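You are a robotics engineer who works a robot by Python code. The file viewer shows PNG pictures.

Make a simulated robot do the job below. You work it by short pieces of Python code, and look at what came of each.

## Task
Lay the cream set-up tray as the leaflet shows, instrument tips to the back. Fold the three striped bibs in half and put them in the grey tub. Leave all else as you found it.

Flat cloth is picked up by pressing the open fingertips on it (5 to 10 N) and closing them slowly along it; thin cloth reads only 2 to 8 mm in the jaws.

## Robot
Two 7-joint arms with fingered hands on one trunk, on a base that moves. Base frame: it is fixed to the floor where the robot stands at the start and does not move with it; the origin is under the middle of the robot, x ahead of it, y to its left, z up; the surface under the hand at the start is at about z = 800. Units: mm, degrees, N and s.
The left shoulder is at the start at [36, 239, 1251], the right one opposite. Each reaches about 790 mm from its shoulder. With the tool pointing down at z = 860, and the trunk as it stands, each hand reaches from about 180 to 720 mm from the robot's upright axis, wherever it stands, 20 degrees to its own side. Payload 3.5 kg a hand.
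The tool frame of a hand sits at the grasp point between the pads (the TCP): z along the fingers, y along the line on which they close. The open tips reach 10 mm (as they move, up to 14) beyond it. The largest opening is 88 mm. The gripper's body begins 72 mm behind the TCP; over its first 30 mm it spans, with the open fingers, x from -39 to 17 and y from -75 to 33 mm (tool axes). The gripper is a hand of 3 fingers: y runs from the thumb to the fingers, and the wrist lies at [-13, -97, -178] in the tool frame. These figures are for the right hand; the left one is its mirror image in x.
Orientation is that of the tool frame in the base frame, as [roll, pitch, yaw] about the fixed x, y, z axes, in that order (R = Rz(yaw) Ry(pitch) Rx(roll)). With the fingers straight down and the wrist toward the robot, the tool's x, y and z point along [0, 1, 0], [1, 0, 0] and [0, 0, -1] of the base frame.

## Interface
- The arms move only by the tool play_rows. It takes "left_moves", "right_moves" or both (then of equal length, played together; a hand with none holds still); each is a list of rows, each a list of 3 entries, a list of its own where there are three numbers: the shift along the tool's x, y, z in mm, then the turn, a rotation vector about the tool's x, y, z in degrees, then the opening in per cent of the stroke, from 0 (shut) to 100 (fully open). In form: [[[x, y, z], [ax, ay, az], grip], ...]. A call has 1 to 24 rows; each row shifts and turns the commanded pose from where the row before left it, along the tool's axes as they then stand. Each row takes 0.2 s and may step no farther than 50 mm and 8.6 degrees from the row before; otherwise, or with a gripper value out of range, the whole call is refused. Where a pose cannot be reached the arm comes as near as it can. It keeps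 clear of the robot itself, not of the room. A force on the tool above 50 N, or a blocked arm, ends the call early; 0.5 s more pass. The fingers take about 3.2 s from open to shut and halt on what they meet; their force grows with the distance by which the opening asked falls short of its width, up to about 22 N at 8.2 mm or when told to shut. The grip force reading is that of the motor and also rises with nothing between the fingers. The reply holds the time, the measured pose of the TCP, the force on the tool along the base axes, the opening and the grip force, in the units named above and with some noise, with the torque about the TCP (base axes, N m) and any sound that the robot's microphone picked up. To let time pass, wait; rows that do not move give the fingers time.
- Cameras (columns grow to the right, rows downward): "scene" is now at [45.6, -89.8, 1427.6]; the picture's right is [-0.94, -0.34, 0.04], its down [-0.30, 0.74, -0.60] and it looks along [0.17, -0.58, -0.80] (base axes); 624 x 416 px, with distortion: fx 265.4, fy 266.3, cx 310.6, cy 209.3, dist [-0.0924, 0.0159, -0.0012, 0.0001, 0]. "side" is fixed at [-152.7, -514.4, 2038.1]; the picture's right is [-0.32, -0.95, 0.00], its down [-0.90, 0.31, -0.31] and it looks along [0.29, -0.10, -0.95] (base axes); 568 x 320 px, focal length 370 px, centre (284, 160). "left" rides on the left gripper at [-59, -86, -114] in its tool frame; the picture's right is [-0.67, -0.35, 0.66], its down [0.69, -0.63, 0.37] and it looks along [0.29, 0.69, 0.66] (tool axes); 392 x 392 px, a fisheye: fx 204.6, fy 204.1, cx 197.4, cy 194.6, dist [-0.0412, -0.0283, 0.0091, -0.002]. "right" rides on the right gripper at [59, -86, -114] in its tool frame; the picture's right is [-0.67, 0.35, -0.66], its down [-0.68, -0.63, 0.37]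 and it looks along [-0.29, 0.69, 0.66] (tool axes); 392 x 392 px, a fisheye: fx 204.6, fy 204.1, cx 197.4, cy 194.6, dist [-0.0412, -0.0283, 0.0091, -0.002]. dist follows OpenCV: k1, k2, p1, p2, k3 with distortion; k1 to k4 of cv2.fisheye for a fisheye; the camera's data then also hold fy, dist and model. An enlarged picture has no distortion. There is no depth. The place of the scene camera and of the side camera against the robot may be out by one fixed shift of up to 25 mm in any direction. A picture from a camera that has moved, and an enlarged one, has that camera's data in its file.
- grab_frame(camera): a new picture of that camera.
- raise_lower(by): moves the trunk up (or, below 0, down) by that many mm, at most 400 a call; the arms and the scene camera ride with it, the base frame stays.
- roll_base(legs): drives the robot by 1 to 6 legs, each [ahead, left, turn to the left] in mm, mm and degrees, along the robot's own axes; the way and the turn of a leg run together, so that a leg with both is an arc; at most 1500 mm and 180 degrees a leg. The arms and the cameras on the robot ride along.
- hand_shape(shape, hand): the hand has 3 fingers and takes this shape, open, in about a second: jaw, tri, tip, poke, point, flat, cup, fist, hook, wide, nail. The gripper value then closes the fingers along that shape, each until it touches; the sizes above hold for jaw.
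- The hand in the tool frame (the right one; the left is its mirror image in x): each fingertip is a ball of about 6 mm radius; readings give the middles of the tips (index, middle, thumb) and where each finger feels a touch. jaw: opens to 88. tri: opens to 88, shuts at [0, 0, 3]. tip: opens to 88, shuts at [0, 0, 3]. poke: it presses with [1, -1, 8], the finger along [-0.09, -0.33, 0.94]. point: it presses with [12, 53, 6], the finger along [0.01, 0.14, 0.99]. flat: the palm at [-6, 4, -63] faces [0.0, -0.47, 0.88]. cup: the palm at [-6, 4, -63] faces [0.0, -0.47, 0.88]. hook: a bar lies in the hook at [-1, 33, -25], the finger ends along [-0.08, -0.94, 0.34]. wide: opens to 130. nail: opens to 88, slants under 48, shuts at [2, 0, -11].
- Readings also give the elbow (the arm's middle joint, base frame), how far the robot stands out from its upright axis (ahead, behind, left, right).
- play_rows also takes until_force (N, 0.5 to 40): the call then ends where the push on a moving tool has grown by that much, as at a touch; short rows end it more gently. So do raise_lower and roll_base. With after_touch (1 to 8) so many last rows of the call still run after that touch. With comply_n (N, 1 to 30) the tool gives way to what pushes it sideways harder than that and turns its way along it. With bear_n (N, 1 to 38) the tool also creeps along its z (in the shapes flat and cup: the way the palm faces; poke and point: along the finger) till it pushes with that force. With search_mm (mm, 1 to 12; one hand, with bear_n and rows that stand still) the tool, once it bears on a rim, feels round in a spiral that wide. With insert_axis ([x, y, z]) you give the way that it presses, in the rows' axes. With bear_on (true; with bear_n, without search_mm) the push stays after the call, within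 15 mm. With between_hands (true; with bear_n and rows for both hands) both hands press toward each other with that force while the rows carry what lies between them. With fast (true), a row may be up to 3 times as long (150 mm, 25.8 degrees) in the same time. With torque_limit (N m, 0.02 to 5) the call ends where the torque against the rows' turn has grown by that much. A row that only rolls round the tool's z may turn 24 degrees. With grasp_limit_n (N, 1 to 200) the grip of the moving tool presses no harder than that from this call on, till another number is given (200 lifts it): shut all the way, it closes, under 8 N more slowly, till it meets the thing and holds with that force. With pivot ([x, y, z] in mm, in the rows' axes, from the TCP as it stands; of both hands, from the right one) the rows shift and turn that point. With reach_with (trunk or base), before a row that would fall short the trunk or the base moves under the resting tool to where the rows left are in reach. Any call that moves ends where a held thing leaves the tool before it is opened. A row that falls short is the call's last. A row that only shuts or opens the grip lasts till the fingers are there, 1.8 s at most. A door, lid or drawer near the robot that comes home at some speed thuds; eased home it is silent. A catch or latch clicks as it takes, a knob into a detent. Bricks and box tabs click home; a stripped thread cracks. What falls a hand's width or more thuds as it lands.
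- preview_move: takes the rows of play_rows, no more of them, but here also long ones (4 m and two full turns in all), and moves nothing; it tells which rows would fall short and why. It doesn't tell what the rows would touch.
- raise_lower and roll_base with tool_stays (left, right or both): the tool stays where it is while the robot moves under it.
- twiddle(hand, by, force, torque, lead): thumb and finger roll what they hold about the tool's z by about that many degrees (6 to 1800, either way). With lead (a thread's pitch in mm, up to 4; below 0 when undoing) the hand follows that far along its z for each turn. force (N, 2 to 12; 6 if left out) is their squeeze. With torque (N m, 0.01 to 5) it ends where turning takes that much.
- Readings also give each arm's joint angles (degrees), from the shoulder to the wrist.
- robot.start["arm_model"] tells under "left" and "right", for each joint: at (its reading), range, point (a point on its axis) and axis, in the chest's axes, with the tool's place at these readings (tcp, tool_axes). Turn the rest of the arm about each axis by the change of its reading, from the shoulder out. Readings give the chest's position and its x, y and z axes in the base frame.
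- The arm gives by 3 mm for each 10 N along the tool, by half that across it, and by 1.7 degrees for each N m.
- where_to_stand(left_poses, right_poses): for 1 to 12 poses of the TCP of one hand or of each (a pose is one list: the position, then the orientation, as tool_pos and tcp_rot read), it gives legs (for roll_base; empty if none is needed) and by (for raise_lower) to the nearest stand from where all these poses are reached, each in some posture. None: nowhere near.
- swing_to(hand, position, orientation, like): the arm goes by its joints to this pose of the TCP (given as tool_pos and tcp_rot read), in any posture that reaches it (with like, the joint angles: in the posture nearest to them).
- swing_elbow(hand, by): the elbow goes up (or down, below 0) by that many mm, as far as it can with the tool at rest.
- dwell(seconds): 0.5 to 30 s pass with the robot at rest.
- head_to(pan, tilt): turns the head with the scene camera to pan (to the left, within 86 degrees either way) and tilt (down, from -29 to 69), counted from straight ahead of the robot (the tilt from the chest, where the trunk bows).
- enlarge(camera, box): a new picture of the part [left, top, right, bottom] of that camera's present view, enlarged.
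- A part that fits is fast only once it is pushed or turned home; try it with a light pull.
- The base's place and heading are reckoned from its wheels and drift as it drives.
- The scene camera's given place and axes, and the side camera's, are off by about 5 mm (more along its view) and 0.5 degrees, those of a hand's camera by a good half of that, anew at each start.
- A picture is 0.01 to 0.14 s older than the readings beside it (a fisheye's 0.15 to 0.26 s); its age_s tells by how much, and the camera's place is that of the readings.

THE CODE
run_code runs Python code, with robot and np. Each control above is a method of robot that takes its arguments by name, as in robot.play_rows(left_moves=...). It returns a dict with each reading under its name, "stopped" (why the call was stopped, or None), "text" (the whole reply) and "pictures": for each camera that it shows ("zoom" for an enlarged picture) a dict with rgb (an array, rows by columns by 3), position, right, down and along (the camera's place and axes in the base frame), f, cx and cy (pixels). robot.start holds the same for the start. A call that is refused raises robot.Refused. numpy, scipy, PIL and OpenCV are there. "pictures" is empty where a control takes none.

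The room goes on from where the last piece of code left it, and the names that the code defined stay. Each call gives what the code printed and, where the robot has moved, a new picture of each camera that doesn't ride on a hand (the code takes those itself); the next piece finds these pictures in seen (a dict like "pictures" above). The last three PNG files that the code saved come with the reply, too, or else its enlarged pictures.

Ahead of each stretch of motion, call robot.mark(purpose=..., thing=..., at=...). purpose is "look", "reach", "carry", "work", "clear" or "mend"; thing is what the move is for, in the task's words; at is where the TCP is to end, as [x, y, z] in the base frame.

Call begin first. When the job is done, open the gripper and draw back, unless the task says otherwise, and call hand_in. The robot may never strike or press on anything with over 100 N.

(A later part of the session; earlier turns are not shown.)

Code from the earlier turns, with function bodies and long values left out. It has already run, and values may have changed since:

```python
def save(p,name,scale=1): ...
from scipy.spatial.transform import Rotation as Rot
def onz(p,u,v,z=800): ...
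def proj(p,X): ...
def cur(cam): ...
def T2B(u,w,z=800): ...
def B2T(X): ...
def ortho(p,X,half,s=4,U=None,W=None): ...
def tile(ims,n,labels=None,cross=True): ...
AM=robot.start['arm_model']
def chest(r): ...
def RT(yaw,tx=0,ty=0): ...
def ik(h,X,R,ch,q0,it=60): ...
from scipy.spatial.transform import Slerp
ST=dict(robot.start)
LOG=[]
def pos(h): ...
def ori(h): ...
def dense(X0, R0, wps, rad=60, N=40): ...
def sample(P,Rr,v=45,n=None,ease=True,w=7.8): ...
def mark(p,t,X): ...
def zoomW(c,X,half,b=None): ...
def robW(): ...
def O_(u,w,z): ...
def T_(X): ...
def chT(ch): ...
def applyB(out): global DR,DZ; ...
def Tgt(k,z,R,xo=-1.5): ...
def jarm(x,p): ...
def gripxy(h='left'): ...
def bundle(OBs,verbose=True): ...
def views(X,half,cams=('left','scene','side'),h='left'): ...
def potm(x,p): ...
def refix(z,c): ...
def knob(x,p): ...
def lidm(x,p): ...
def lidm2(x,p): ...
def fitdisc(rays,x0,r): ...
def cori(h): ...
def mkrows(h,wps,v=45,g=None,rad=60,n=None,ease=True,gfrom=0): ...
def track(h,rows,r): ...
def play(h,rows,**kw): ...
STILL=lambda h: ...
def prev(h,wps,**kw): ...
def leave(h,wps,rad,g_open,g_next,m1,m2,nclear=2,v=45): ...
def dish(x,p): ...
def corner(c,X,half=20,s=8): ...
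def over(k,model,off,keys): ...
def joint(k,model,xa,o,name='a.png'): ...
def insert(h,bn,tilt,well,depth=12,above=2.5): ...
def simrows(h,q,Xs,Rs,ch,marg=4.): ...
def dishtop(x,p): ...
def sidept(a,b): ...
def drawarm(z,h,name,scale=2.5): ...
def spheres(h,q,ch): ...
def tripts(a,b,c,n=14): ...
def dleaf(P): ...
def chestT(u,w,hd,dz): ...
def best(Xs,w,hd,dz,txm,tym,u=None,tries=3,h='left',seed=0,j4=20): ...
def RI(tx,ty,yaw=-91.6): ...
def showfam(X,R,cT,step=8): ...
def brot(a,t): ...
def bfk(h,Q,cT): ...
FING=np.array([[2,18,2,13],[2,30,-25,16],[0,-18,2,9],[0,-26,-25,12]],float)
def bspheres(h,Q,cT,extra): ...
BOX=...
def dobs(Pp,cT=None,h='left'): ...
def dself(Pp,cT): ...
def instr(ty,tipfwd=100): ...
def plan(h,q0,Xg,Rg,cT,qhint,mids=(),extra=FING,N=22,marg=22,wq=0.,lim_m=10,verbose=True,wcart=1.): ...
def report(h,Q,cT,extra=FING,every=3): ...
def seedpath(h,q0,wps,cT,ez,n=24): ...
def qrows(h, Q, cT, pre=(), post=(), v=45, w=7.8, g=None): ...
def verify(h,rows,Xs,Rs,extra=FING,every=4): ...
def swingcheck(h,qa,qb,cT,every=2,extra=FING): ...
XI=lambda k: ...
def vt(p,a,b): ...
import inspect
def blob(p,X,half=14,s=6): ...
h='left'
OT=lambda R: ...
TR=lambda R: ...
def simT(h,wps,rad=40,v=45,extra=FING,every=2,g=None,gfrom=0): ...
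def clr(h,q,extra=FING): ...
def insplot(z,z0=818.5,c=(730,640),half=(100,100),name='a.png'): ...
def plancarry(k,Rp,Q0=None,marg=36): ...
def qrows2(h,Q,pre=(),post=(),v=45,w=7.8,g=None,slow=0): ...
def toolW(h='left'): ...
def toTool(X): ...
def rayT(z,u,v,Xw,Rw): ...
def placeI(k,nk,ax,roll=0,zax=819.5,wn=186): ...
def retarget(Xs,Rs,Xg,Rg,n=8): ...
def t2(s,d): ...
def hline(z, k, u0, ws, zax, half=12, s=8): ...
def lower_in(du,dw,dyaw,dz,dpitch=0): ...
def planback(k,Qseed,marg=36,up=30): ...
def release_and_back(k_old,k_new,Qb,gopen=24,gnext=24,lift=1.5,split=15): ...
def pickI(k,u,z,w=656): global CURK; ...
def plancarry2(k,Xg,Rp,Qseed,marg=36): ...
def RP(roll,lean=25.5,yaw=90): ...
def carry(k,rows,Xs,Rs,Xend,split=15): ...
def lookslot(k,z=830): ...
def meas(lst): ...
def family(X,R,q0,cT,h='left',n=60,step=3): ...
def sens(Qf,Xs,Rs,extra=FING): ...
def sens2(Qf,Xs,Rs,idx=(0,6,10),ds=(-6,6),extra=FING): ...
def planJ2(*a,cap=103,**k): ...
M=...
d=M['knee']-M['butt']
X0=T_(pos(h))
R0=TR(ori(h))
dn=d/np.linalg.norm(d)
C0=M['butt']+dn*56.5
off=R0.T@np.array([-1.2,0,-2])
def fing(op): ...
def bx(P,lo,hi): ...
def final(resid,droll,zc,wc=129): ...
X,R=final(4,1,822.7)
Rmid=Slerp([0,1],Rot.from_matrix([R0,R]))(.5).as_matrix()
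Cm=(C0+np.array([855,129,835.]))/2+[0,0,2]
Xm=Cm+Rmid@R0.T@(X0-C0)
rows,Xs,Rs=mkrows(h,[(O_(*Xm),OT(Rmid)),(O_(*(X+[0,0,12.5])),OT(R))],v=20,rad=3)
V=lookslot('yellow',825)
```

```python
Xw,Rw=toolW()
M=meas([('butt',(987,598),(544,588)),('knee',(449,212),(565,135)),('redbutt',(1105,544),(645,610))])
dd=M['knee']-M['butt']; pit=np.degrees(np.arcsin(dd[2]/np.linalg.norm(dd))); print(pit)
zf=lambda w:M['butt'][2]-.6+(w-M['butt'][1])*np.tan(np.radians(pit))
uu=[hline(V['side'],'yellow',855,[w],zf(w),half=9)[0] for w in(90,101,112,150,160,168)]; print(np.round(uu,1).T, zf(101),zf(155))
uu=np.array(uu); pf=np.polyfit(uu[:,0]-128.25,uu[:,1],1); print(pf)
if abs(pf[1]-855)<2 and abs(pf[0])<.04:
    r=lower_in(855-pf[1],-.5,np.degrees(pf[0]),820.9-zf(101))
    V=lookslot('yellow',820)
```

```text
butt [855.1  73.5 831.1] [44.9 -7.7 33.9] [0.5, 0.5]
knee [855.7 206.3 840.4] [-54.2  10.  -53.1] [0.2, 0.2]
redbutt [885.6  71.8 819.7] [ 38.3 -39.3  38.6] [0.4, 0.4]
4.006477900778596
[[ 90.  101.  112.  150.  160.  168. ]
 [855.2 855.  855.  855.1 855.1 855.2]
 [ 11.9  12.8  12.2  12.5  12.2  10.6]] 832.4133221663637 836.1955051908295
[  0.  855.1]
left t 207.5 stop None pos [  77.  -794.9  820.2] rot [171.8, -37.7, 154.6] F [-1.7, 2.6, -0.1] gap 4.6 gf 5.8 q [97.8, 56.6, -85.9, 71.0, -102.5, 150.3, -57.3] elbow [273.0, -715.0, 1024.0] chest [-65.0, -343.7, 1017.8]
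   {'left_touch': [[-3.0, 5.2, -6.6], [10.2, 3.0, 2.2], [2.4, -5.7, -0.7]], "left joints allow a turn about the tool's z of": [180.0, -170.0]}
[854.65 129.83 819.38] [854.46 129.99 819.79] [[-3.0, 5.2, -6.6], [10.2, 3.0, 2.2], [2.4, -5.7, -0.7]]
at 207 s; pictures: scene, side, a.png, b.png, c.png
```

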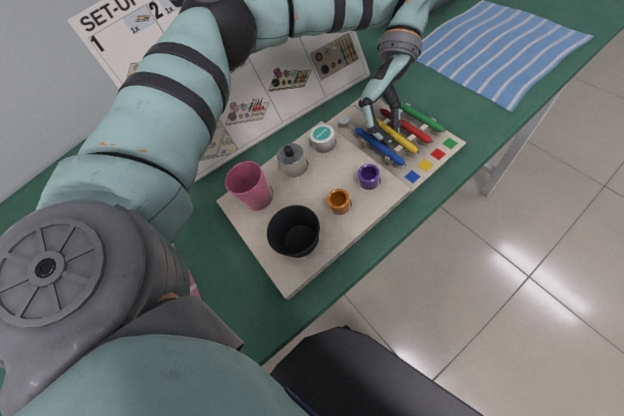

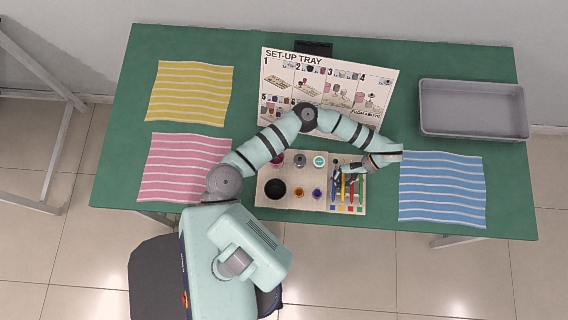

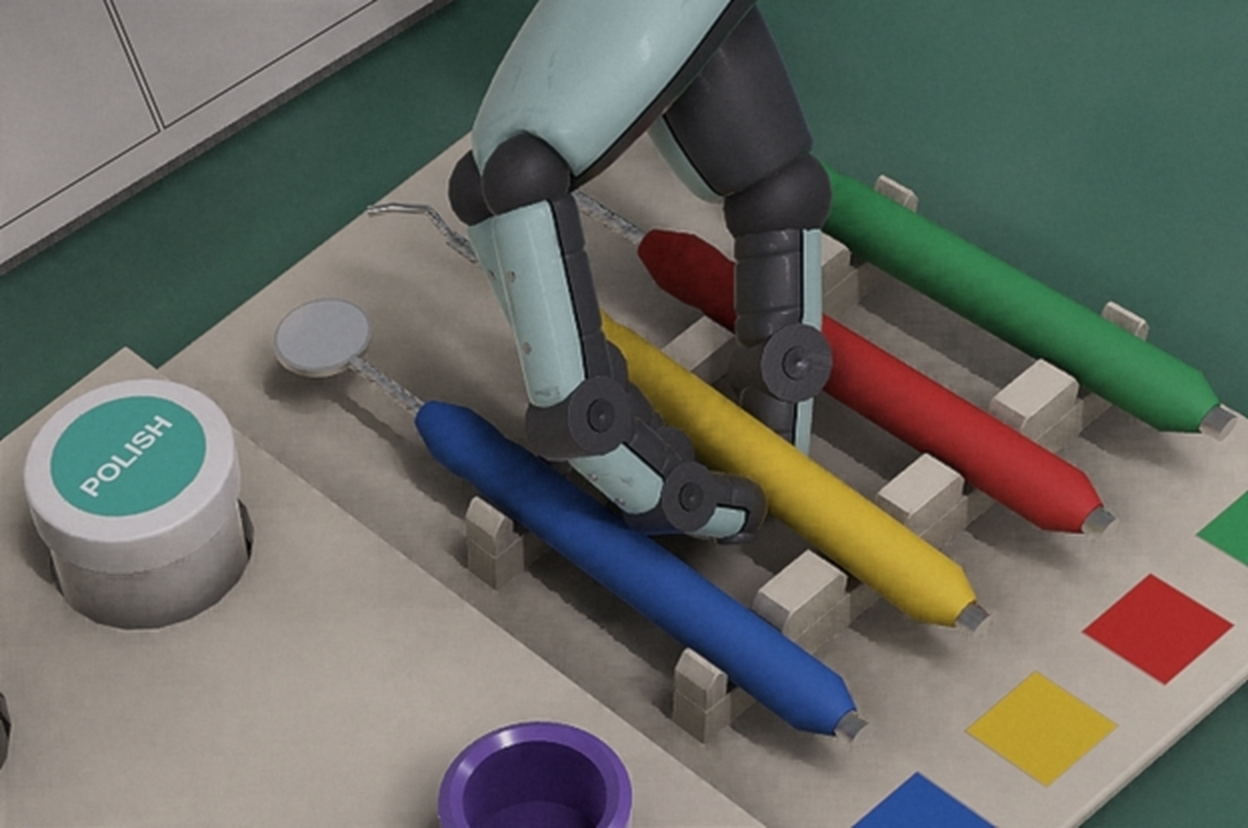

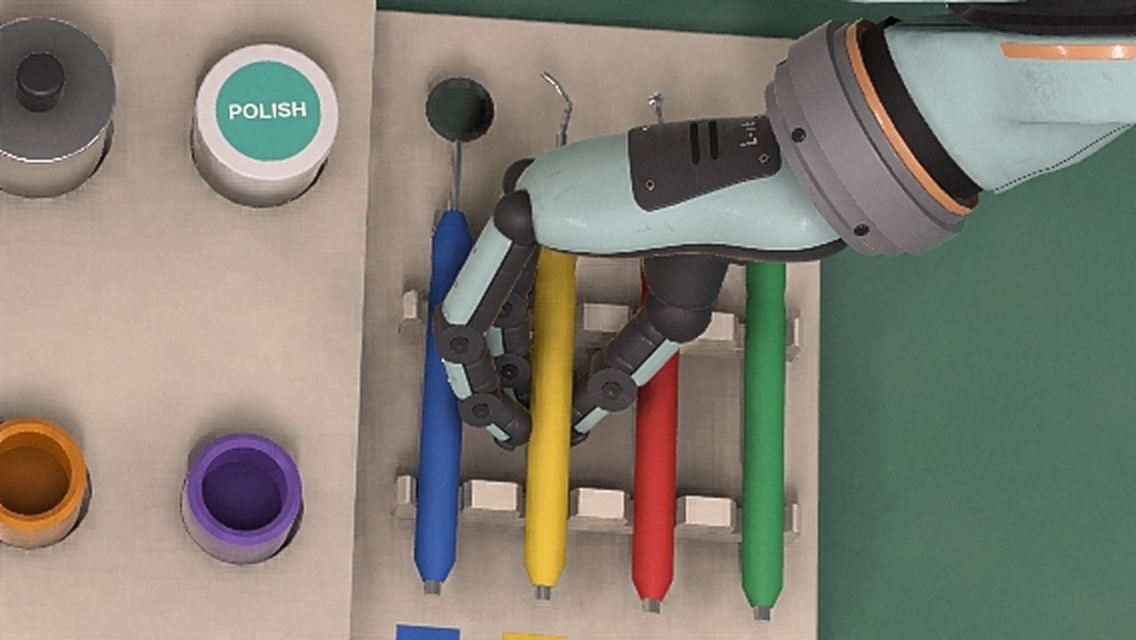

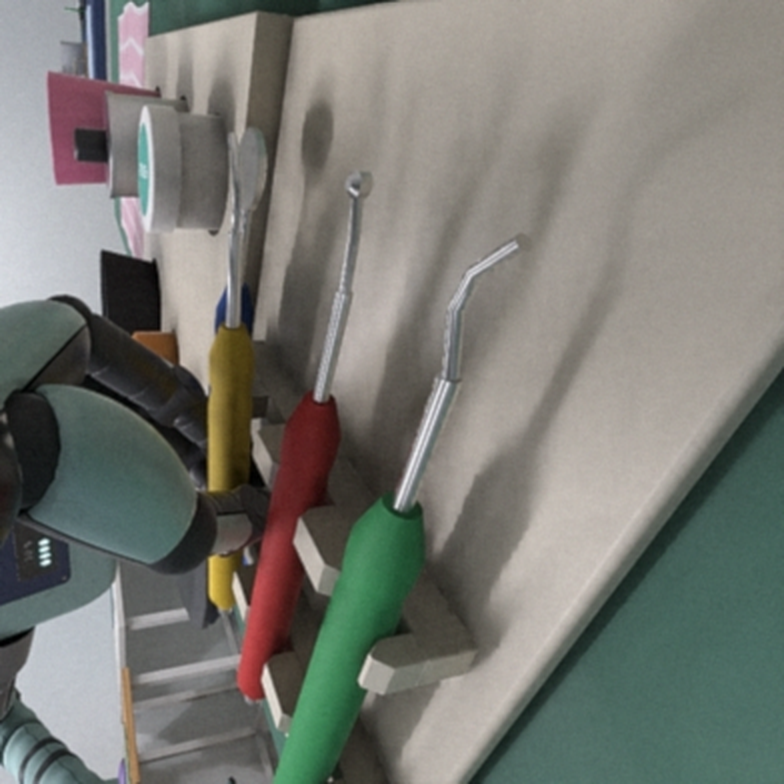

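```python
bD=cur('side')
ZB={}
for nm,c,hf in[('pink',(300,155,799),(175,150)),('yellow',(270,450,799),(175,150)),('blue',(1195,150,799),(175,150))]:
    z=zoomW('side',T2B(*c),(190,190,2),bD); ZB[nm]=z
ims=[ortho(ZB[k],T2B(*c),(180,155),1.6) for k,c in[('pink',(300,155,799)),('yellow',(270,450,799)),('blue',(1195,150,799))]]
tile(ims,2,['pink c 300,155','yellow c 270,450','blue c 1195,150']).save('a.png')
zt=zoomW('side',T2B(1326,456,840),(200,170,50),bD); save(zt,'b.png',2)
zs=zoomW('scene',T2B(1200,400,840),(150,150,50)); save(zs,'c.png',2)
for k in ST:
    if 'stand' in k or 'trunk' in k or 'robot' in k or 'head' in k: print(k,ST[k])
last=None
for L_ in LOG:
    if 'chest position' in L_:
        c=np.array(L_['chest position'])
        if last is None or abs(c[2]-last)>15:
            last=c[2]; x,y,hh=L_['robot x, y, heading']; a=np.radians(hh); d_=c[:2]-[x,y]
            print(L_['clock'],c,'ahead %.0f'%(d_@[np.cos(a),np.sin(a)]),'pitch %.1f'%np.degrees(np.arcsin(-np.array(L_['chest axes'])[0][2])),{k:v for k,v in L_.items() if 'stand' in k or 'trunk' in k})
```

```text
trunk travel left (down, up) [-108.0, 347.0]
robot x, y, heading [-53.8, -278.3, -98.0]
stands out [690.0, 260.0, 460.0, 550.0]
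head pan, tilt [38.0, 47.9]
2.8 [ -12.6   -1.2 1248.8] ahead -10 pitch 2.8 {'trunk travel left (down, up)': [-324.0, 131.0], 'stands out': [660.0, 230.0, 310.0, 430.0]}
24.0 [   1.8 -124.9 1167.2] ahead 9 pitch 6.9 {'trunk travel left (down, up)': [-243.0, 211.0], 'stands out': [510.0, 260.0, 300.0, 550.0]}
122.7 [ -63.2 -340.6 1019.4] ahead 63 pitch 18.0 {'trunk travel left (down, up)': [-108.0, 347.0], 'stands out': [350.0, 260.0, 790.0, 550.0]}
at 207 s; pictures: a.png, b.png, c.png
```

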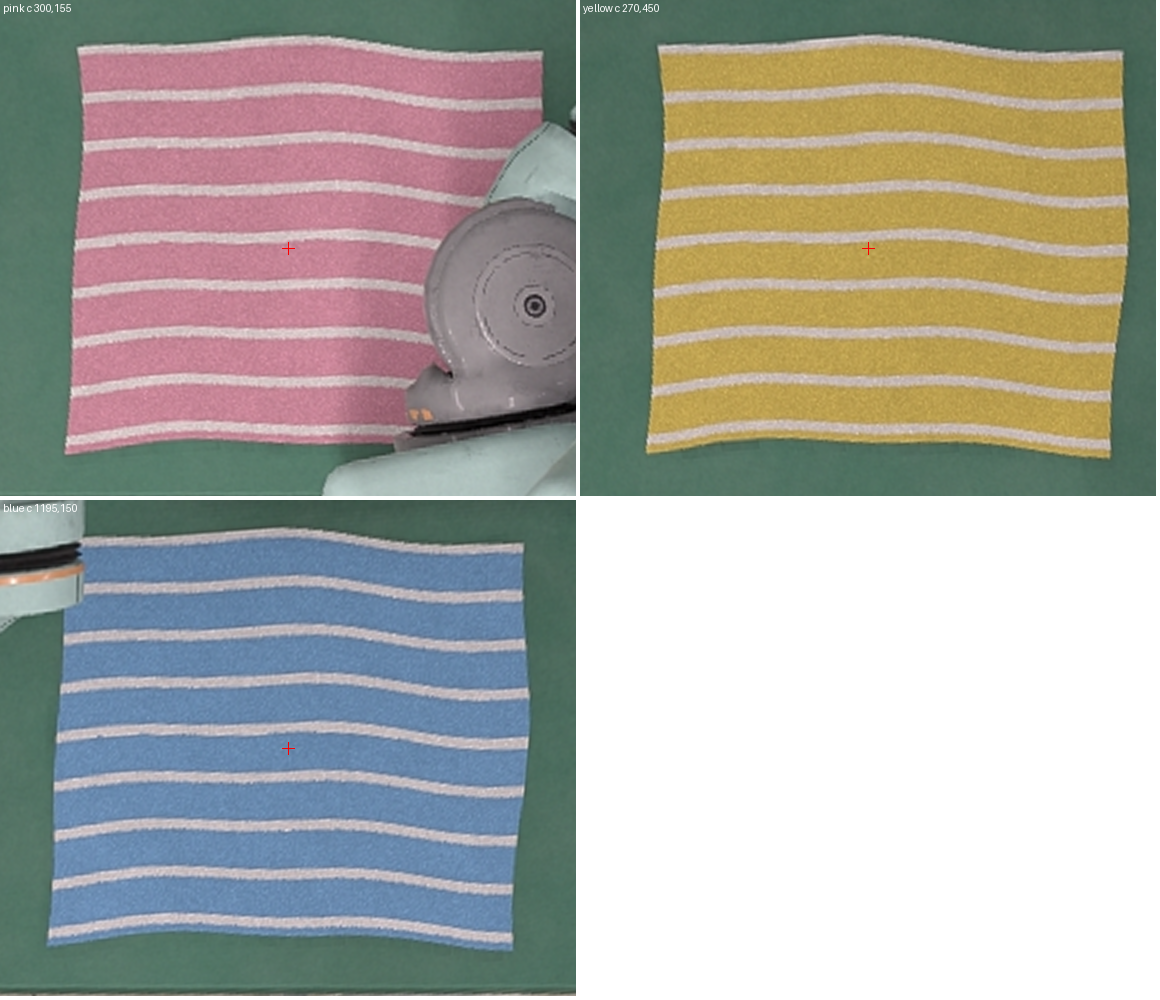

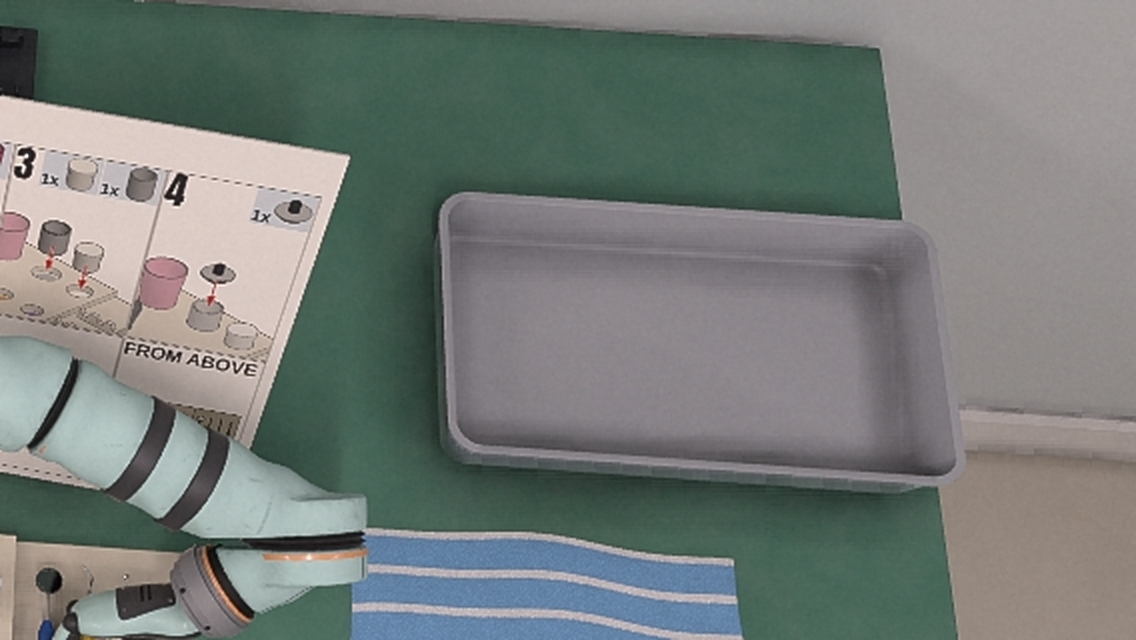

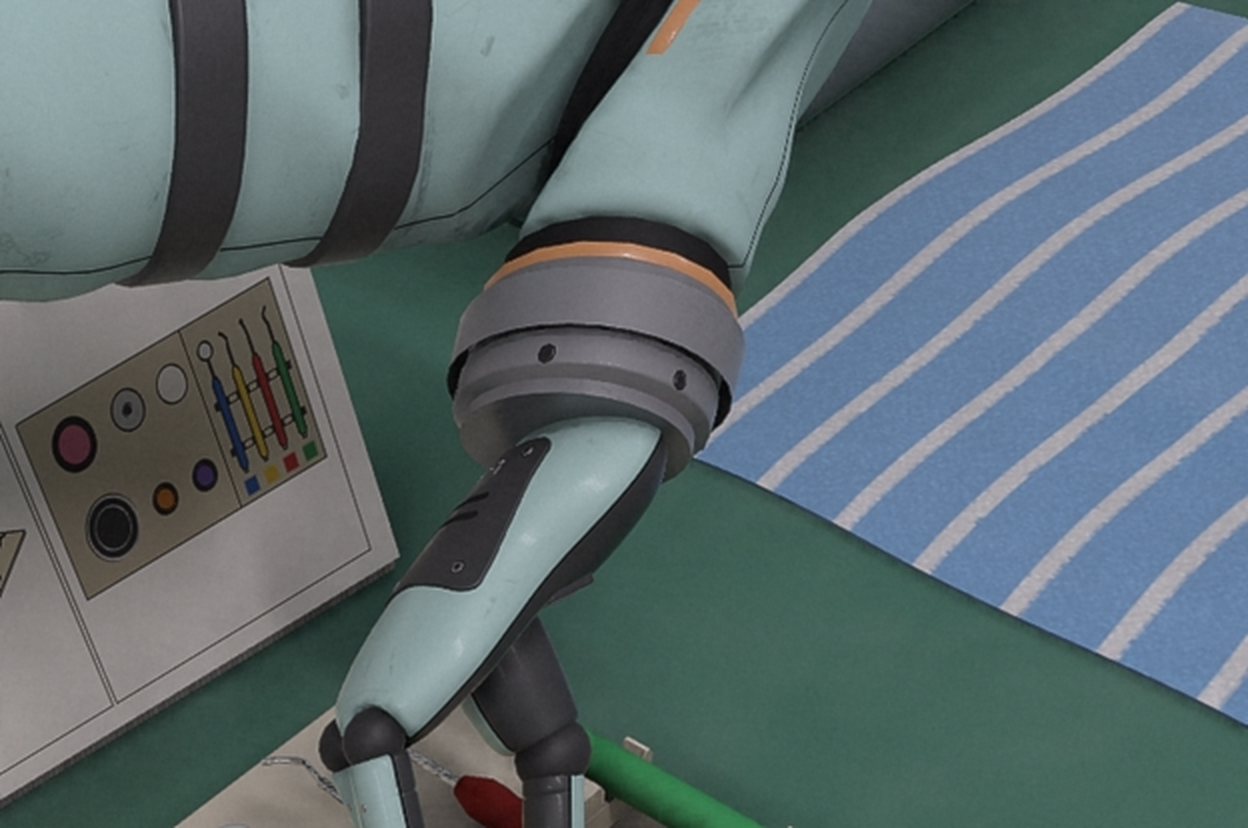

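```python
for z in(860,875,890):
    print(z,[B2T(onz(zt,a/2,b/2,z))[:2].round().tolist() for a,b in[(440,210),(465,192),(910,222),(934,245),(966,468),(945,487),(470,452),(446,425)]])
print('bottom',[B2T(onz(zt,a/2,b/2,797))[:2].round().tolist() for a,b in[(465,463),(900,491),(440,440),(436,250)]],'floor back edge',[B2T(onz(zt,a/2,b/2,800))[:2].round().tolist() for a,b in[(500,262),(850,282),(880,330),(895,450)]])
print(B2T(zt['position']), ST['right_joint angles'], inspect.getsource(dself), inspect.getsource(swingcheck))
def chestAt(u,w,hd,tr=-215):
    a=np.polyval(np.polyfit([0,-81,-215],[-10,9,63],2),tr); z=np.polyval(np.polyfit([0,-81,-215],[1248.8,1167.2,1018.5],2),tr); p=np.polyval(np.polyfit([0,-81,-215],[2.8,6.9,18],2),tr)
    Rz=Rot.from_euler('z',90+hd,degrees=True).as_matrix(); return np.array([u,w,z])+Rz@[a,0,0],Rz@Rot.from_euler('y',p,degrees=True).as_matrix()
print(chestAt(*robW()),chT(chest(ST)))
def allik(h,X,R,cT,n=120,seed=0):
    rng=np.random.default_rng(seed); lim=AM[h]['lim']; out=[]
    for _ in range(n):
        q,e=ik(h,X,R,cT,rng.uniform(lim[:,0]+15,lim[:,1]-15),80)
        if e<.5: out.append(q)
    return np.array(out)
cP=chestAt(311,-340,0)
for hh,u in(('left',195),('right',427)):
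    Q=allik(hh,np.array([u,158,810.]),RT(0),cP); lim=AM[hh]['lim']; m=np.minimum(Q-lim[:,0],lim[:,1]-Q).min(1); E=bfk(hh,Q,cP)[2][:,3]
    for i in np.lexsort((E[:,2],np.sign(Q[:,5])))[::2]:
        if m[i]>12 and E[i,2]>880: print(hh,Q[i].round(),m[i].round(),E[i].round())
```

```text
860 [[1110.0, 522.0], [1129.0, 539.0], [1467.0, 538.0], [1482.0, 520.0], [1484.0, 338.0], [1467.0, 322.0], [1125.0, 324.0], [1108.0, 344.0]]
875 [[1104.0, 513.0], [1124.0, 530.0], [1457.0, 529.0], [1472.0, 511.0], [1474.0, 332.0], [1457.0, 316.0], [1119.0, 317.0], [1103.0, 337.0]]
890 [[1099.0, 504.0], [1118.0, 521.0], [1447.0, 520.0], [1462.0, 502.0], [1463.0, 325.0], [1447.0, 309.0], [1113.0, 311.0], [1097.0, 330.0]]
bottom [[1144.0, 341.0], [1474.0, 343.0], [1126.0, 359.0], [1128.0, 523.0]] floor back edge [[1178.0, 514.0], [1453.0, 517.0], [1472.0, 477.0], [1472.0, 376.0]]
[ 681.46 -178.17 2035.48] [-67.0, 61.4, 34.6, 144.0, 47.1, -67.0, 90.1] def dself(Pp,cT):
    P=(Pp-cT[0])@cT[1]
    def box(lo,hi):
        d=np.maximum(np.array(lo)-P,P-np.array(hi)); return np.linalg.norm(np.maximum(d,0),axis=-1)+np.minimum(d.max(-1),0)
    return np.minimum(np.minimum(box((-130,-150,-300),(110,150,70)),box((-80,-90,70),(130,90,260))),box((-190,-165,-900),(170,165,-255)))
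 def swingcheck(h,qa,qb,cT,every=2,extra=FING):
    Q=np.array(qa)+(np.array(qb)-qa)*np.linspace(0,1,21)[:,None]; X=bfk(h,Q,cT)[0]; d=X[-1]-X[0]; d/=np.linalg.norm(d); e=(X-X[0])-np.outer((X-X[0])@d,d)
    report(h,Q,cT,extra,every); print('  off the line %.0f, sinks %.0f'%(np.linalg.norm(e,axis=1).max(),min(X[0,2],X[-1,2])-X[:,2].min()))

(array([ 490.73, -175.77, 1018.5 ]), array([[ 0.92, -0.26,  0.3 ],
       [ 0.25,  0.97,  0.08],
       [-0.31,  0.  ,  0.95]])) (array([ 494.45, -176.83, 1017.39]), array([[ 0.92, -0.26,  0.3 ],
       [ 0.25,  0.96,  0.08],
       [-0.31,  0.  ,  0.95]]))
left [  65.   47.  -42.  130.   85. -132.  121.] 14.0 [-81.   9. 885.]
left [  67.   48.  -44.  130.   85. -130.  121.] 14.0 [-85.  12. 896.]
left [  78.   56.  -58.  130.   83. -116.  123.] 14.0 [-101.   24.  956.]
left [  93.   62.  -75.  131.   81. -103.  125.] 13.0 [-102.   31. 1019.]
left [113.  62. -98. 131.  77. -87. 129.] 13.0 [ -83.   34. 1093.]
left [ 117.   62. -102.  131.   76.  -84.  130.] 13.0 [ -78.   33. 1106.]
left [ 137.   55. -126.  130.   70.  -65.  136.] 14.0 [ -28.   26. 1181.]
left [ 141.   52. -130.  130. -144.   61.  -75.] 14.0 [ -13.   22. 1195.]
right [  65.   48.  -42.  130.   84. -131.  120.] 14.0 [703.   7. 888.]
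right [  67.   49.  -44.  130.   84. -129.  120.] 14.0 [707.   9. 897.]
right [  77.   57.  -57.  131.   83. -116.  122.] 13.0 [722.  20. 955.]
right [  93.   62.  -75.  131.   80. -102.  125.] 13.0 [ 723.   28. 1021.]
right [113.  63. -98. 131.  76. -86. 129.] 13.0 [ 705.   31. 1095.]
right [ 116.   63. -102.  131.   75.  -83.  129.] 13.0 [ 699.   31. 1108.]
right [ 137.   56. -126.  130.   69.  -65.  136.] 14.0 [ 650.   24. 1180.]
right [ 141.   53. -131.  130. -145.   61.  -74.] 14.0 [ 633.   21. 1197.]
at 207 s; pictures: none, as the robot has not moved
```

```python
print(np.round(RT(0,20),2))
def fam(hh,X,R,cT,q0,n=45):
    q,e=ik(hh,np.array(X,float),R,cT,q0,200)
    if e>1: return None
    return family(X,R,q,cT,hh,n=n,step=4)
qA=[70,45,-50,110,80,-110,120]; qB=[110,55,-95,100,-130,90,-60]
for tr in(-215,-150,-90):
  for nm,st,X,R in[('near-300',(311,-300),(195,158,810),RT(0)),('near-220',(311,-220),(195,158,810),RT(0)),('yellow',(300,-220),(170,452,810),RT(0)),('tubhi',(1280,-220),(1183,515,930),RT(0,15)),('tublo',(1280,-220),(1183,400,822),RT(0,22))]:
    c=chestAt(*st,0,tr); s='%d %-9s'%(tr,nm)
    for q0 in(qA,qB):
        F=fam('left',X,R,c,q0)
        if F is None or len(F)==0: s+=' | none'; continue
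        lim=AM['left']['lim']; m=np.minimum(F-lim[:,0],lim[:,1]-F).min(1); E=bfk('left',F,c)[2][:,3]; ok=(m>8)&(E[:,2]>880)
        if not ok.any(): s+=' | limit %.0f'%m.max(); continue
        i=np.nonzero(ok)[0][np.argmin(np.abs(E[ok,2]-(c[0][2]-90)))]
        s+=' | %s m%.0f Ez %.0f..%.0f'%(F[i].round(),m[i],E[ok,2].min(),E[ok,2].max())
    print(s)
```

```text
[[-1.    0.    0.  ]
 [ 0.    0.94 -0.34]
 [ 0.   -0.34 -0.94]]
-215 near-300  | limit 7 | limit 6
-215 near-220  | none | none
-215 yellow    | [ 79.  43. -46.  88.  71. -97.  83.] m56 Ez 882..1163 | [  88.   49.  -62.   88. -155.   87. -144.] m9 Ez 979..1166
-215 tubhi     | [ 108.    9.   16.   27.   32. -113.   48.] m25 Ez 1039..1110 | none
-215 tublo     | [  83.   33.  -39.   79.   97. -127.   93.] m37 Ez 884..1175 | [  90.   40.  -55.   79. -151.  112. -163.] m9 Ez 976..1175
-150 near-300  | [  68.   53.  -69.  128.   65. -106.  123.] m16 Ez 884..1237 | limit 4
-150 near-220  | limit 4 | none
-150 yellow    | [ 75.  38. -60.  74.  64. -76.  77.] m61 Ez 889..1179 | [  78.   40.  -66.   74. -155.   73. -142.] m9 Ez 1020..1178
-150 tubhi     | none | none
-150 tublo     | [  77.   29.  -49.   66.   86. -104.   77.] m52 Ez 925..1184 | [  80.   32.  -57.   66. -150.   99. -163.] m9 Ez 1019..1184
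-90 near-300  | [ 65.  49. -81. 117.  52. -91. 120.] m27 Ez 880..1242 | none
-90 near-220  | [  65.   50.  -90.  131.   52. -104.  137.] m13 Ez 881..1191 | none
-90 yellow    | [ 73.  31. -72.  57.  62. -59.  72.] m54 Ez 964..1173 | [  74.   31.  -74.   57. -149.   58. -139.] m15 Ez 1053..1174
-90 tubhi     | none | none
-90 tublo     | [ 76.  23. -63.  48.  86. -84.  64.] m46 Ez 1002..1176 | [  76.   23.  -65.   48. -141.   83. -163.] m9 Ez 1073..1176
at 207 s; pictures: none, as the robot has not moved
```

```python
for tr in(-215,-150,-120,-90):
  for nm,st,X,R in[('near-370',(311,-370),(195,158,810),RT(0)),('near-300',(311,-300),(195,158,810),RT(0)),('near-300hi',(311,-300),(195,158,1000),RT(0,-5)),('near-230',(311,-230),(195,158,810),RT(0)),('yellow',(300,-220),(170,452,810),RT(0)),('yellowhi',(300,-220),(170,420,950),RT(0,-5)),('tubhi',(1280,-220),(1183,490,985),RT(0,-12)),('tubmid',(1280,-220),(1183,505,915),RT(0,-15)),('tublo',(1280,-220),(1183,400,822),RT(0,-22))]:
    c=chestAt(*st,0,tr); s='%d %-10s'%(tr,nm)
    F=fam('left',X,R,c,qA)
    if F is None or len(F)==0: print(s,'none'); continue
    lim=AM['left']['lim']; m=np.minimum(F-lim[:,0],lim[:,1]-F).min(1); E=bfk('left',F,c)[2][:,3]; ok=(m>8)&(E[:,2]>880)
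    if not ok.any(): print(s,'limit %.0f'%m.max()); continue
    i=np.nonzero(ok)[0][np.argmin(np.abs(E[ok,2]-(c[0][2]-90)))]
    print(s,F[i].round(),'m%.0f Ez %.0f..%.0f'%(m[i],E[ok,2].min(),E[ok,2].max()))
```

```text
-215 near-370   [  74.   52.  -51.  124.   81. -118.  115.] m20 Ez 888..1215
-215 near-300   limit 7
-215 near-300hi [  99.   57.  -38.  133.  136. -155.  151.] m9 Ez 1052..1248
-215 near-230   none
-215 yellow     [ 79.  43. -46.  88.  71. -97.  83.] m56 Ez 882..1163
-215 yellowhi   [  81.   34.  -22.   98.   82. -135.   92.] m29 Ez 881..1249
-215 tubhi      [  86.   14.   -4.   80.   46. -122.   64.] m37 Ez 919..1234
-215 tubmid     [  82.   30.  -29.   82.   53. -101.   73.] m53 Ez 882..1199
-215 tublo      [ 77.  49. -59. 114.  47. -99. 109.] m30 Ez 890..1181
-150 near-370   [ 69.  50. -66. 113.  64. -96. 108.] m31 Ez 881..1232
-150 near-300   [  68.   53.  -69.  128.   65. -106.  123.] m16 Ez 884..1237
-150 near-300hi [  74.   47.  -36.  133.  115. -155.  142.] m9 Ez 1031..1367
-150 near-230   limit 6
-150 yellow     [ 75.  38. -60.  74.  64. -76.  77.] m61 Ez 889..1179
-150 yellowhi   [  73.   38.  -36.   93.   70. -109.   83.] m51 Ez 915..1283
-150 tubhi      [  78.   24.  -26.   74.   51. -100.   67.] m47 Ez 965..1267
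-150 tubmid     [ 77.  30. -43.  72.  47. -81.  72.] m53 Ez 930..1216
-150 tublo      [ 73.  44. -73. 101.  35. -83. 112.] m43 Ez 885..1194
-120 near-370   [ 67.  48. -71. 107.  59. -89. 107.] m37 Ez 886..1233
-120 near-300   [ 67.  51. -77. 123.  58. -98. 121.] m21 Ez 882..1240
-120 near-300hi [  66.   44.  -37.  132.  101. -148.  132.] m12 Ez 1018..1386
-120 near-230   [  66.   52.  -82.  135.   59. -110.  136.] m9 Ez 886..1191
-120 yellow     [ 74.  35. -66.  66.  62. -68.  75.] m58 Ez 925..1176
-120 yellowhi   [  69.   38.  -41.   89.   66. -100.   81.] m55 Ez 938..1295
-120 tubhi      [ 75.  24. -30.  70.  48. -92.  66.] m47 Ez 990..1273
-120 tubmid     [ 75.  28. -48.  66.  45. -73.  72.] m51 Ez 962..1221
-120 tublo      [ 72.  41. -79.  94.  30. -77. 114.] m50 Ez 884..1196
-90 near-370   [ 68.  45. -79. 102.  54. -80. 107.] m42 Ez 880..1236
-90 near-300   [ 65.  49. -81. 117.  52. -91. 120.] m27 Ez 880..1242
-90 near-300hi [  64.   47.  -45.  131.   87. -131.  123.] m13 Ez 986..1399
-90 near-230   [  65.   50.  -89.  130.   52. -102.  135.] m14 Ez 881..1200
-90 yellow     [ 73.  31. -72.  57.  62. -59.  72.] m54 Ez 964..1173
-90 yellowhi   [ 69.  39. -48.  86.  63. -90.  80.] m58 Ez 963..1304
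-90 tubhi      [ 73.  25. -38.  66.  48. -83.  67.] m48 Ez 1016..1280
-90 tubmid     [ 74.  26. -54.  59.  43. -64.  72.] m49 Ez 995..1221
-90 tublo      [ 72.  38. -87.  87.  27. -71. 119.] m53 Ez 889..1193
at 207 s; pictures: none, as the robot has not moved
```

```python
BOX[-1]=((1107,321,790),(1486,541,862))
TRK=-90
u0,w0,hd0=robW(); c1=chestAt(u0,w0,hd0,TRK)
def relpose(st,a,l,z,pitch=0,yaw=0):
    Rz=Rot.from_euler('z',st[2],degrees=True).as_matrix(); return np.array([st[0],st[1],0])+Rz@[-l,a,z],RT(st[2]+yaw,pitch)
XL=T_(pos('left')); RL=TR(ori('left'))
qa=simrows('left',ST['left_joint angles'],[XL+[0,0,30]],[RL],chT(chest(ST)))[0]
for tr in np.linspace(-215,TRK,6)[1:]:
    qa=simrows('left',qa,[XL+[0,0,30+tr+215]],[RL],chestAt(u0,w0,hd0,tr))[0]
print(qa.round())
XR=T_(pos('right')); RR=TR(ori('right')); print(XR,RR.round(2))
for a,l,z,p in[(470,130,960,0),(500,130,1000,-10)]:
    X,R=relpose((u0,w0,hd0),a,l,z,p); F=fam('left',X,R,c1,qA); E=bfk('left',F,c1)[2][:,3]
    for ez in(1020,1100):
        qb=F[np.argmin(np.abs(E[:,2]-ez)+1000*(F[:,0]<20))]; print(a,l,z,p,qb.round()); swingcheck('left',qa,qb,c1,4 if ez==1020 else 0)
```

```text
[ 101.   37. -120.   43.  -96.  164.  -91.]
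[ 729.43 -606.93  697.79] [[ 0.4   0.88 -0.25]
 [ 0.9  -0.42 -0.05]
 [-0.15 -0.21 -0.97]]
470 130 960 0 [  53.   42.  -38.  125.   82. -131.  111.]
  0 tcp [854. 130. 975.] yaw 83 z [-0.2 -0.6 -0.8] q [ 101.   37. -120.   43.  -96.  164.  -91.] E [ 706.  193. 1198.] clr 127(#18) self 238
  4 tcp [881.  20. 890.] yaw 87 z [ 0.1 -0.8 -0.6] q [  91.   38. -103.   60.  -60.  105.  -50.] E [ 700.  207. 1157.] clr 69(#22) self 248
  8 tcp [ 967. -101.  930.] yaw 136 z [ 0.7 -0.6 -0.4] q [ 82.  39. -87.  76. -25.  46. -10.] E [ 687.  220. 1117.] clr 89(#18) self 255
  12 tcp [1019.  -86.  977.] yaw -167 z [ 0.8 -0.2 -0.6] q [ 72.  40. -70.  92.  11. -13.  31.] E [ 667.  234. 1081.] clr 145(#18) self 258
  16 tcp [962. -21. 956.] yaw -104 z [ 0.3 -0.1 -0.9] q [ 63.  41. -54. 109.  46. -72.  71.] E [ 641.  247. 1047.] clr 131(#6) self 251
  20 tcp [850.  55. 960.] yaw -75 z [-0.  0. -1.] q [  53.   42.  -38.  125.   82. -131.  111.] E [ 608.  259. 1018.] clr 104(#6) self 191
  min clearance 69 (knot 4, sphere 22), arm 104, self 191, joint margin 0, TCP way 619
  off the line 181, sinks 72
470 130 960 0 [  67.   54.  -56.  126.   81. -112.  115.]
  min clearance 78 (knot 3, sphere 22), arm 135, self 191, joint margin 0, TCP way 531
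  off the line 167, sinks 59
500 130 1000 -10 [  54.   40.  -34.  125.   73. -129.  105.]
  0 tcp [854. 130. 975.] yaw 83 z [-0.2 -0.6 -0.8] q [ 101.   37. -120.   43.  -96.  164.  -91.] E [ 706.  193. 1198.] clr 127(#18) self 238
  4 tcp [882.  17. 891.] yaw 85 z [ 0.1 -0.8 -0.6] q [  91.   38. -102.   60.  -62.  105.  -51.] E [ 702.  204. 1157.] clr 71(#22) self 247
  8 tcp [ 968. -112.  939.] yaw 133 z [ 0.7 -0.6 -0.3] q [ 82.  38. -85.  76. -29.  47. -12.] E [ 690.  216. 1118.] clr 103(#18) self 253
  12 tcp [1026.  -99. 1007.] yaw -174 z [ 0.9 -0.2 -0.5] q [ 73.  39. -68.  92.   5. -12.  27.] E [ 672.  228. 1081.] clr 159(#18) self 255
  16 tcp [984. -23. 999.] yaw -108 z [ 0.5 -0.  -0.9] q [ 63.  39. -51. 109.  39. -71.  66.] E [ 647.  239. 1047.] clr 130(#6) self 247
  20 tcp [ 879.   63. 1000.] yaw -75 z [ 0.2  0.  -1. ] q [  54.   40.  -34.  125.   73. -129.  105.] E [ 616.  251. 1016.] clr 100(#6) self 186
  min clearance 71 (knot 4, sphere 22), arm 100, self 186, joint margin 0, TCP way 646
  off the line 138, sinks 84
500 130 1000 -10 [  68.   54.  -52.  126.   74. -113.  113.]
  min clearance 79 (knot 3, sphere 22), arm 137, self 186, joint margin 0, TCP way 544
  off the line 115, sinks 72
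at 207 s; pictures: none, as the robot has not moved
```

```python
c0=chT(chest(ST))
def simW(hh,q,wps,cT,rad=60,v=45):
    X0,R0,_,_=bfk(hh,np.array([q],float),cT); Pp,Rr,_=dense(X0[0],R0[0],wps,rad); Xs,Rs=sample(Pp,Rr,v); return simrows(hh,q,Xs,Rs,cT)
def ride(hh,q,t0,t1,st):
    X,R,_,_=bfk(hh,np.array([q],float),chestAt(*st,t0))
    for tr in np.linspace(t0,t1,6)[1:]: q=simrows(hh,q,[X[0]+[0,0,tr-t0]],[R[0]],chestAt(*st,tr))[0]
    return q
st0=(u0,w0,hd0)
EXIT=[(XL+[0,0,32],RL),((850,40,905),RT(92,12,42))]
Qe=simW('left',ST['left_joint angles'],EXIT,c0,rad=[20]); report('left',Qe,c0,FING,2)
qa=ride('left',Qe[-1],-215,TRK,st0); print(qa.round())
XrL,RrL=relpose(st0,480,130,980,0); F=fam('left',XrL,RrL,c1,qA); E=bfk('left',F,c1)[2][:,3]
qbL=F[np.argmin(np.abs(E[:,2]-1075)+1000*(F[:,0]<20))]; swingcheck('left',qa,qbL,c1,4)
print('RIGHT')
qr=ride('right',ST['right_joint angles'],-215,TRK,st0); print(qr.round())
XrR,RrR=relpose(st0,480,-130,980,0)
Qrr=simW('right',qr,[relpose(st0,400,-380,900,0),(XrR,RrR)],c1,rad=120); report('right',Qrr,c1,FING,3)
F=fam('right',XrR,RrR,c1,qA); E=bfk('right',F,c1)[2][:,3]
qbR=F[np.argmin(np.abs(E[:,2]-1075)+1000*(F[:,0]<20))]; swingcheck('right',qr,qbR,c1,4)
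```

```text
0 tcp [854. 130. 841.] yaw 83 z [-0.2 -0.6 -0.8] q [ 100.   57.  -86.   72. -102.  153.  -58.] E [ 706.  282. 1034.] clr 4(#24) self 266
  2 tcp [852.  75. 884.] yaw 88 z [ 0.  -0.6 -0.8] q [ 91.  61. -62.  89. -92. 133. -26.] E [ 682.  303. 1015.] clr 50(#22) self 274
  4 tcp [850.  40. 905.] yaw 92 z [ 0.2 -0.7 -0.7] q [ 87.  61. -52.  97. -88. 122. -11.] E [ 677.  307. 1004.] clr 68(#6) self 244
  min clearance 4 (knot 0, sphere 24), arm 68, self 244, joint margin 11, TCP way 111
[ 83.  53. -62.  82. -91. 124. -23.]
  0 tcp [ 848.   40. 1033.] yaw 92 z [ 0.2 -0.7 -0.7] q [ 83.  53. -62.  82. -91. 124. -23.] E [ 650.  272. 1163.] clr 180(#6) self 275
  4 tcp [ 898.  -60. 1086.] yaw 120 z [ 0.5 -0.8 -0.3] q [ 79.  52. -58.  90. -55.  75.   4.] E [ 647.  274. 1144.] clr 169(#6) self 277
  8 tcp [ 958.  -83. 1163.] yaw 151 z [ 0.8 -0.6 -0.2] q [ 75.  51. -55.  99. -20.  26.  31.] E [ 642.  275. 1126.] clr 159(#6) self 278
  12 tcp [1001.  -38. 1147.] yaw -146 z [ 0.8 -0.3 -0.5] q [ 71.  51. -52. 107.  15. -24.  58.] E [ 636.  277. 1107.] clr 149(#6) self 268
  16 tcp [ 964.   11. 1049.] yaw -91 z [ 0.4 -0.2 -0.9] q [ 67.  50. -48. 115.  50. -73.  86.] E [ 629.  278. 1089.] clr 140(#6) self 231
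  20 tcp [860.  58. 980.] yaw -75 z [ 0.  0. -1.] q [  63.   49.  -45.  124.   85. -122.  113.] E [ 620.  279. 1071.] clr 132(#6) self 195
  min clearance 132 (knot 20, sphere 6), arm 132, self 195, joint margin 20, TCP way 557
  off the line 182, sinks 0
RIGHT
[-59.  72.  24. 139.  52. -75.  96.]
  0 tcp [ 739. -594.  833.] yaw -113 z [-0.2 -0.1 -1. ] q [-57.  74.  24. 139.  53. -75.  95.] E [ 479. -709. 1155.] clr 488(#0) self 196
  3 tcp [ 830. -522.  868.] yaw -93 z [-0.1 -0.  -1. ] q [-41.  88.  19. 136.  57. -65.  87.] E [ 568. -711. 1169.] clr 470(#18) self 204
  6 tcp [ 900. -432.  905.] yaw -75 z [-0. -0. -1.] q [  2.  95. -13. 134.  62. -58.  78.] E [ 650. -690. 1173.] clr 428(#22) self 218
  9 tcp [ 921. -316.  943.] yaw -75 z [ 0. -0. -1.] q [ 39.  71. -33. 133.  76. -97.  93.] E [ 746. -625. 1085.] clr 331(#22) self 201
  12 tcp [ 926. -208.  976.] yaw -75 z [ 0.  0. -1.] q [  61.   53.  -45.  126.   84. -118.  111.] E [ 822. -522. 1079.] clr 256(#22) self 195
  13 tcp [ 927. -194.  980.] yaw -75 z [ 0.  0. -1.] q [  63.   51.  -46.  124.   85. -119.  112.] E [ 829. -508. 1081.] clr 249(#22) self 195
  min clearance 249 (knot 13, sphere 22), arm 377, self 194, joint margin 5, TCP way 494
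  0 tcp [ 724. -605.  827.] yaw -116 z [-0.2 -0.1 -1. ] q [-59.  72.  24. 139.  52. -75.  96.] E [ 467. -707. 1155.] clr 488(#0) self 198
  4 tcp [ 778. -542.  810.] yaw -115 z [-0.2  0.1 -1. ] q [-35.  67.  10. 136.  59. -85.  99.] E [ 506. -701. 1077.] clr 461(#18) self 188
  8 tcp [ 835. -456.  815.] yaw -109 z [-0.2  0.2 -1. ] q [-11.  63.  -4. 133.  65. -94. 102.] E [ 577. -676. 1018.] clr 404(#18) self 194
  12 tcp [ 884. -359.  848.] yaw -98 z [-0.2  0.2 -1. ] q [  13.   58.  -17.  130.   72. -103.  106.] E [ 667. -632.  993.] clr 348(#18) self 214
  16 tcp [ 914. -268.  906.] yaw -86 z [-0.1  0.1 -1. ] q [  38.   54.  -31.  127.   78. -112.  109.] E [ 757. -573. 1011.] clr 274(#22) self 215
  20 tcp [ 927. -194.  980.] yaw -75 z [ 0. -0. -1.] q [  62.   50.  -44.  124.   85. -122.  112.] E [ 827. -505. 1072.] clr 249(#22) self 195
  min clearance 249 (knot 20, sphere 22), arm 373, self 187, joint margin 5, TCP way 521
  off the line 82, sinks 19
at 207 s; pictures: none, as the robot has not moved
```

```python
h='left'
EXIT=[(XL+[0,0,32],RL),((850,45,895),RT(92,10,42))]
mark('clear','yellow instrument',O_(*EXIT[-1][0]))
r=play(h,[[[0,0,0],[0,0,0],18]])
if not r['stopped']:
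    XL=T_(pos(h)); EXIT[0]=(XL+[0,0,32],TR(cori(h)))
    rows,Xs,Rs=mkrows(h,[(O_(*x),OT(R)) for x,R in EXIT],v=28,rad=[16])
    for r_ in rows[2:]: r_[2]=60
    print(np.round([T_(x) for x in Xs]))
    r=play(h,rows)
save(zoomW('scene',T2B(870,150,815),(70,90,10)),'a.png',2); save(zoomW('side',T2B(750,150,815),(200,110,10)),'b.png',2)
```

```text
left t 209.0 stop None pos [  77.2 -794.2  820.9] rot [171.8, -37.7, 154.6] F [-1.4, 5.3, 2.5] gap 15.0 gf 0.0 q [97.8, 56.6, -85.8, 71.1, -102.5, 150.3, -57.2] elbow [273.0, -715.0, 1024.0] chest [-64.9, -342.9, 1017.9]
   {'left_mean force': [-1.51, 3.63, 0.75], 'left_touch': [None, [7.4, 25.7, -0.2], [-3.0, -27.1, -11.0]], 'right_mean force': [0.2, 0.02, -0.17], "left joints allow a turn about the tool's z of": [180.0, -170.0]}
[[854. 130. 833.]
 [853. 121. 856.]
 [852.  97. 869.]
 [851.  72. 882.]
 [850.  54. 891.]
 [850.  45. 895.]]
left t 210.8 stop None pos [   0.2 -757.9  894.8] rot [-167.1, -41.6, 150.3] F [-0.6, 2.5, 0.1] gap 51.5 gf 0.1 q [88.9, 62.3, -56.5, 95.8, -85.3, 121.0, -13.1] elbow [310.0, -697.0, 1012.0] chest [-64.9, -343.6, 1017.6]
   {"left joints allow a turn about the tool's z of": [190.0, -150.0]}
at 211 s; pictures: scene, side, a.png, b.png
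```

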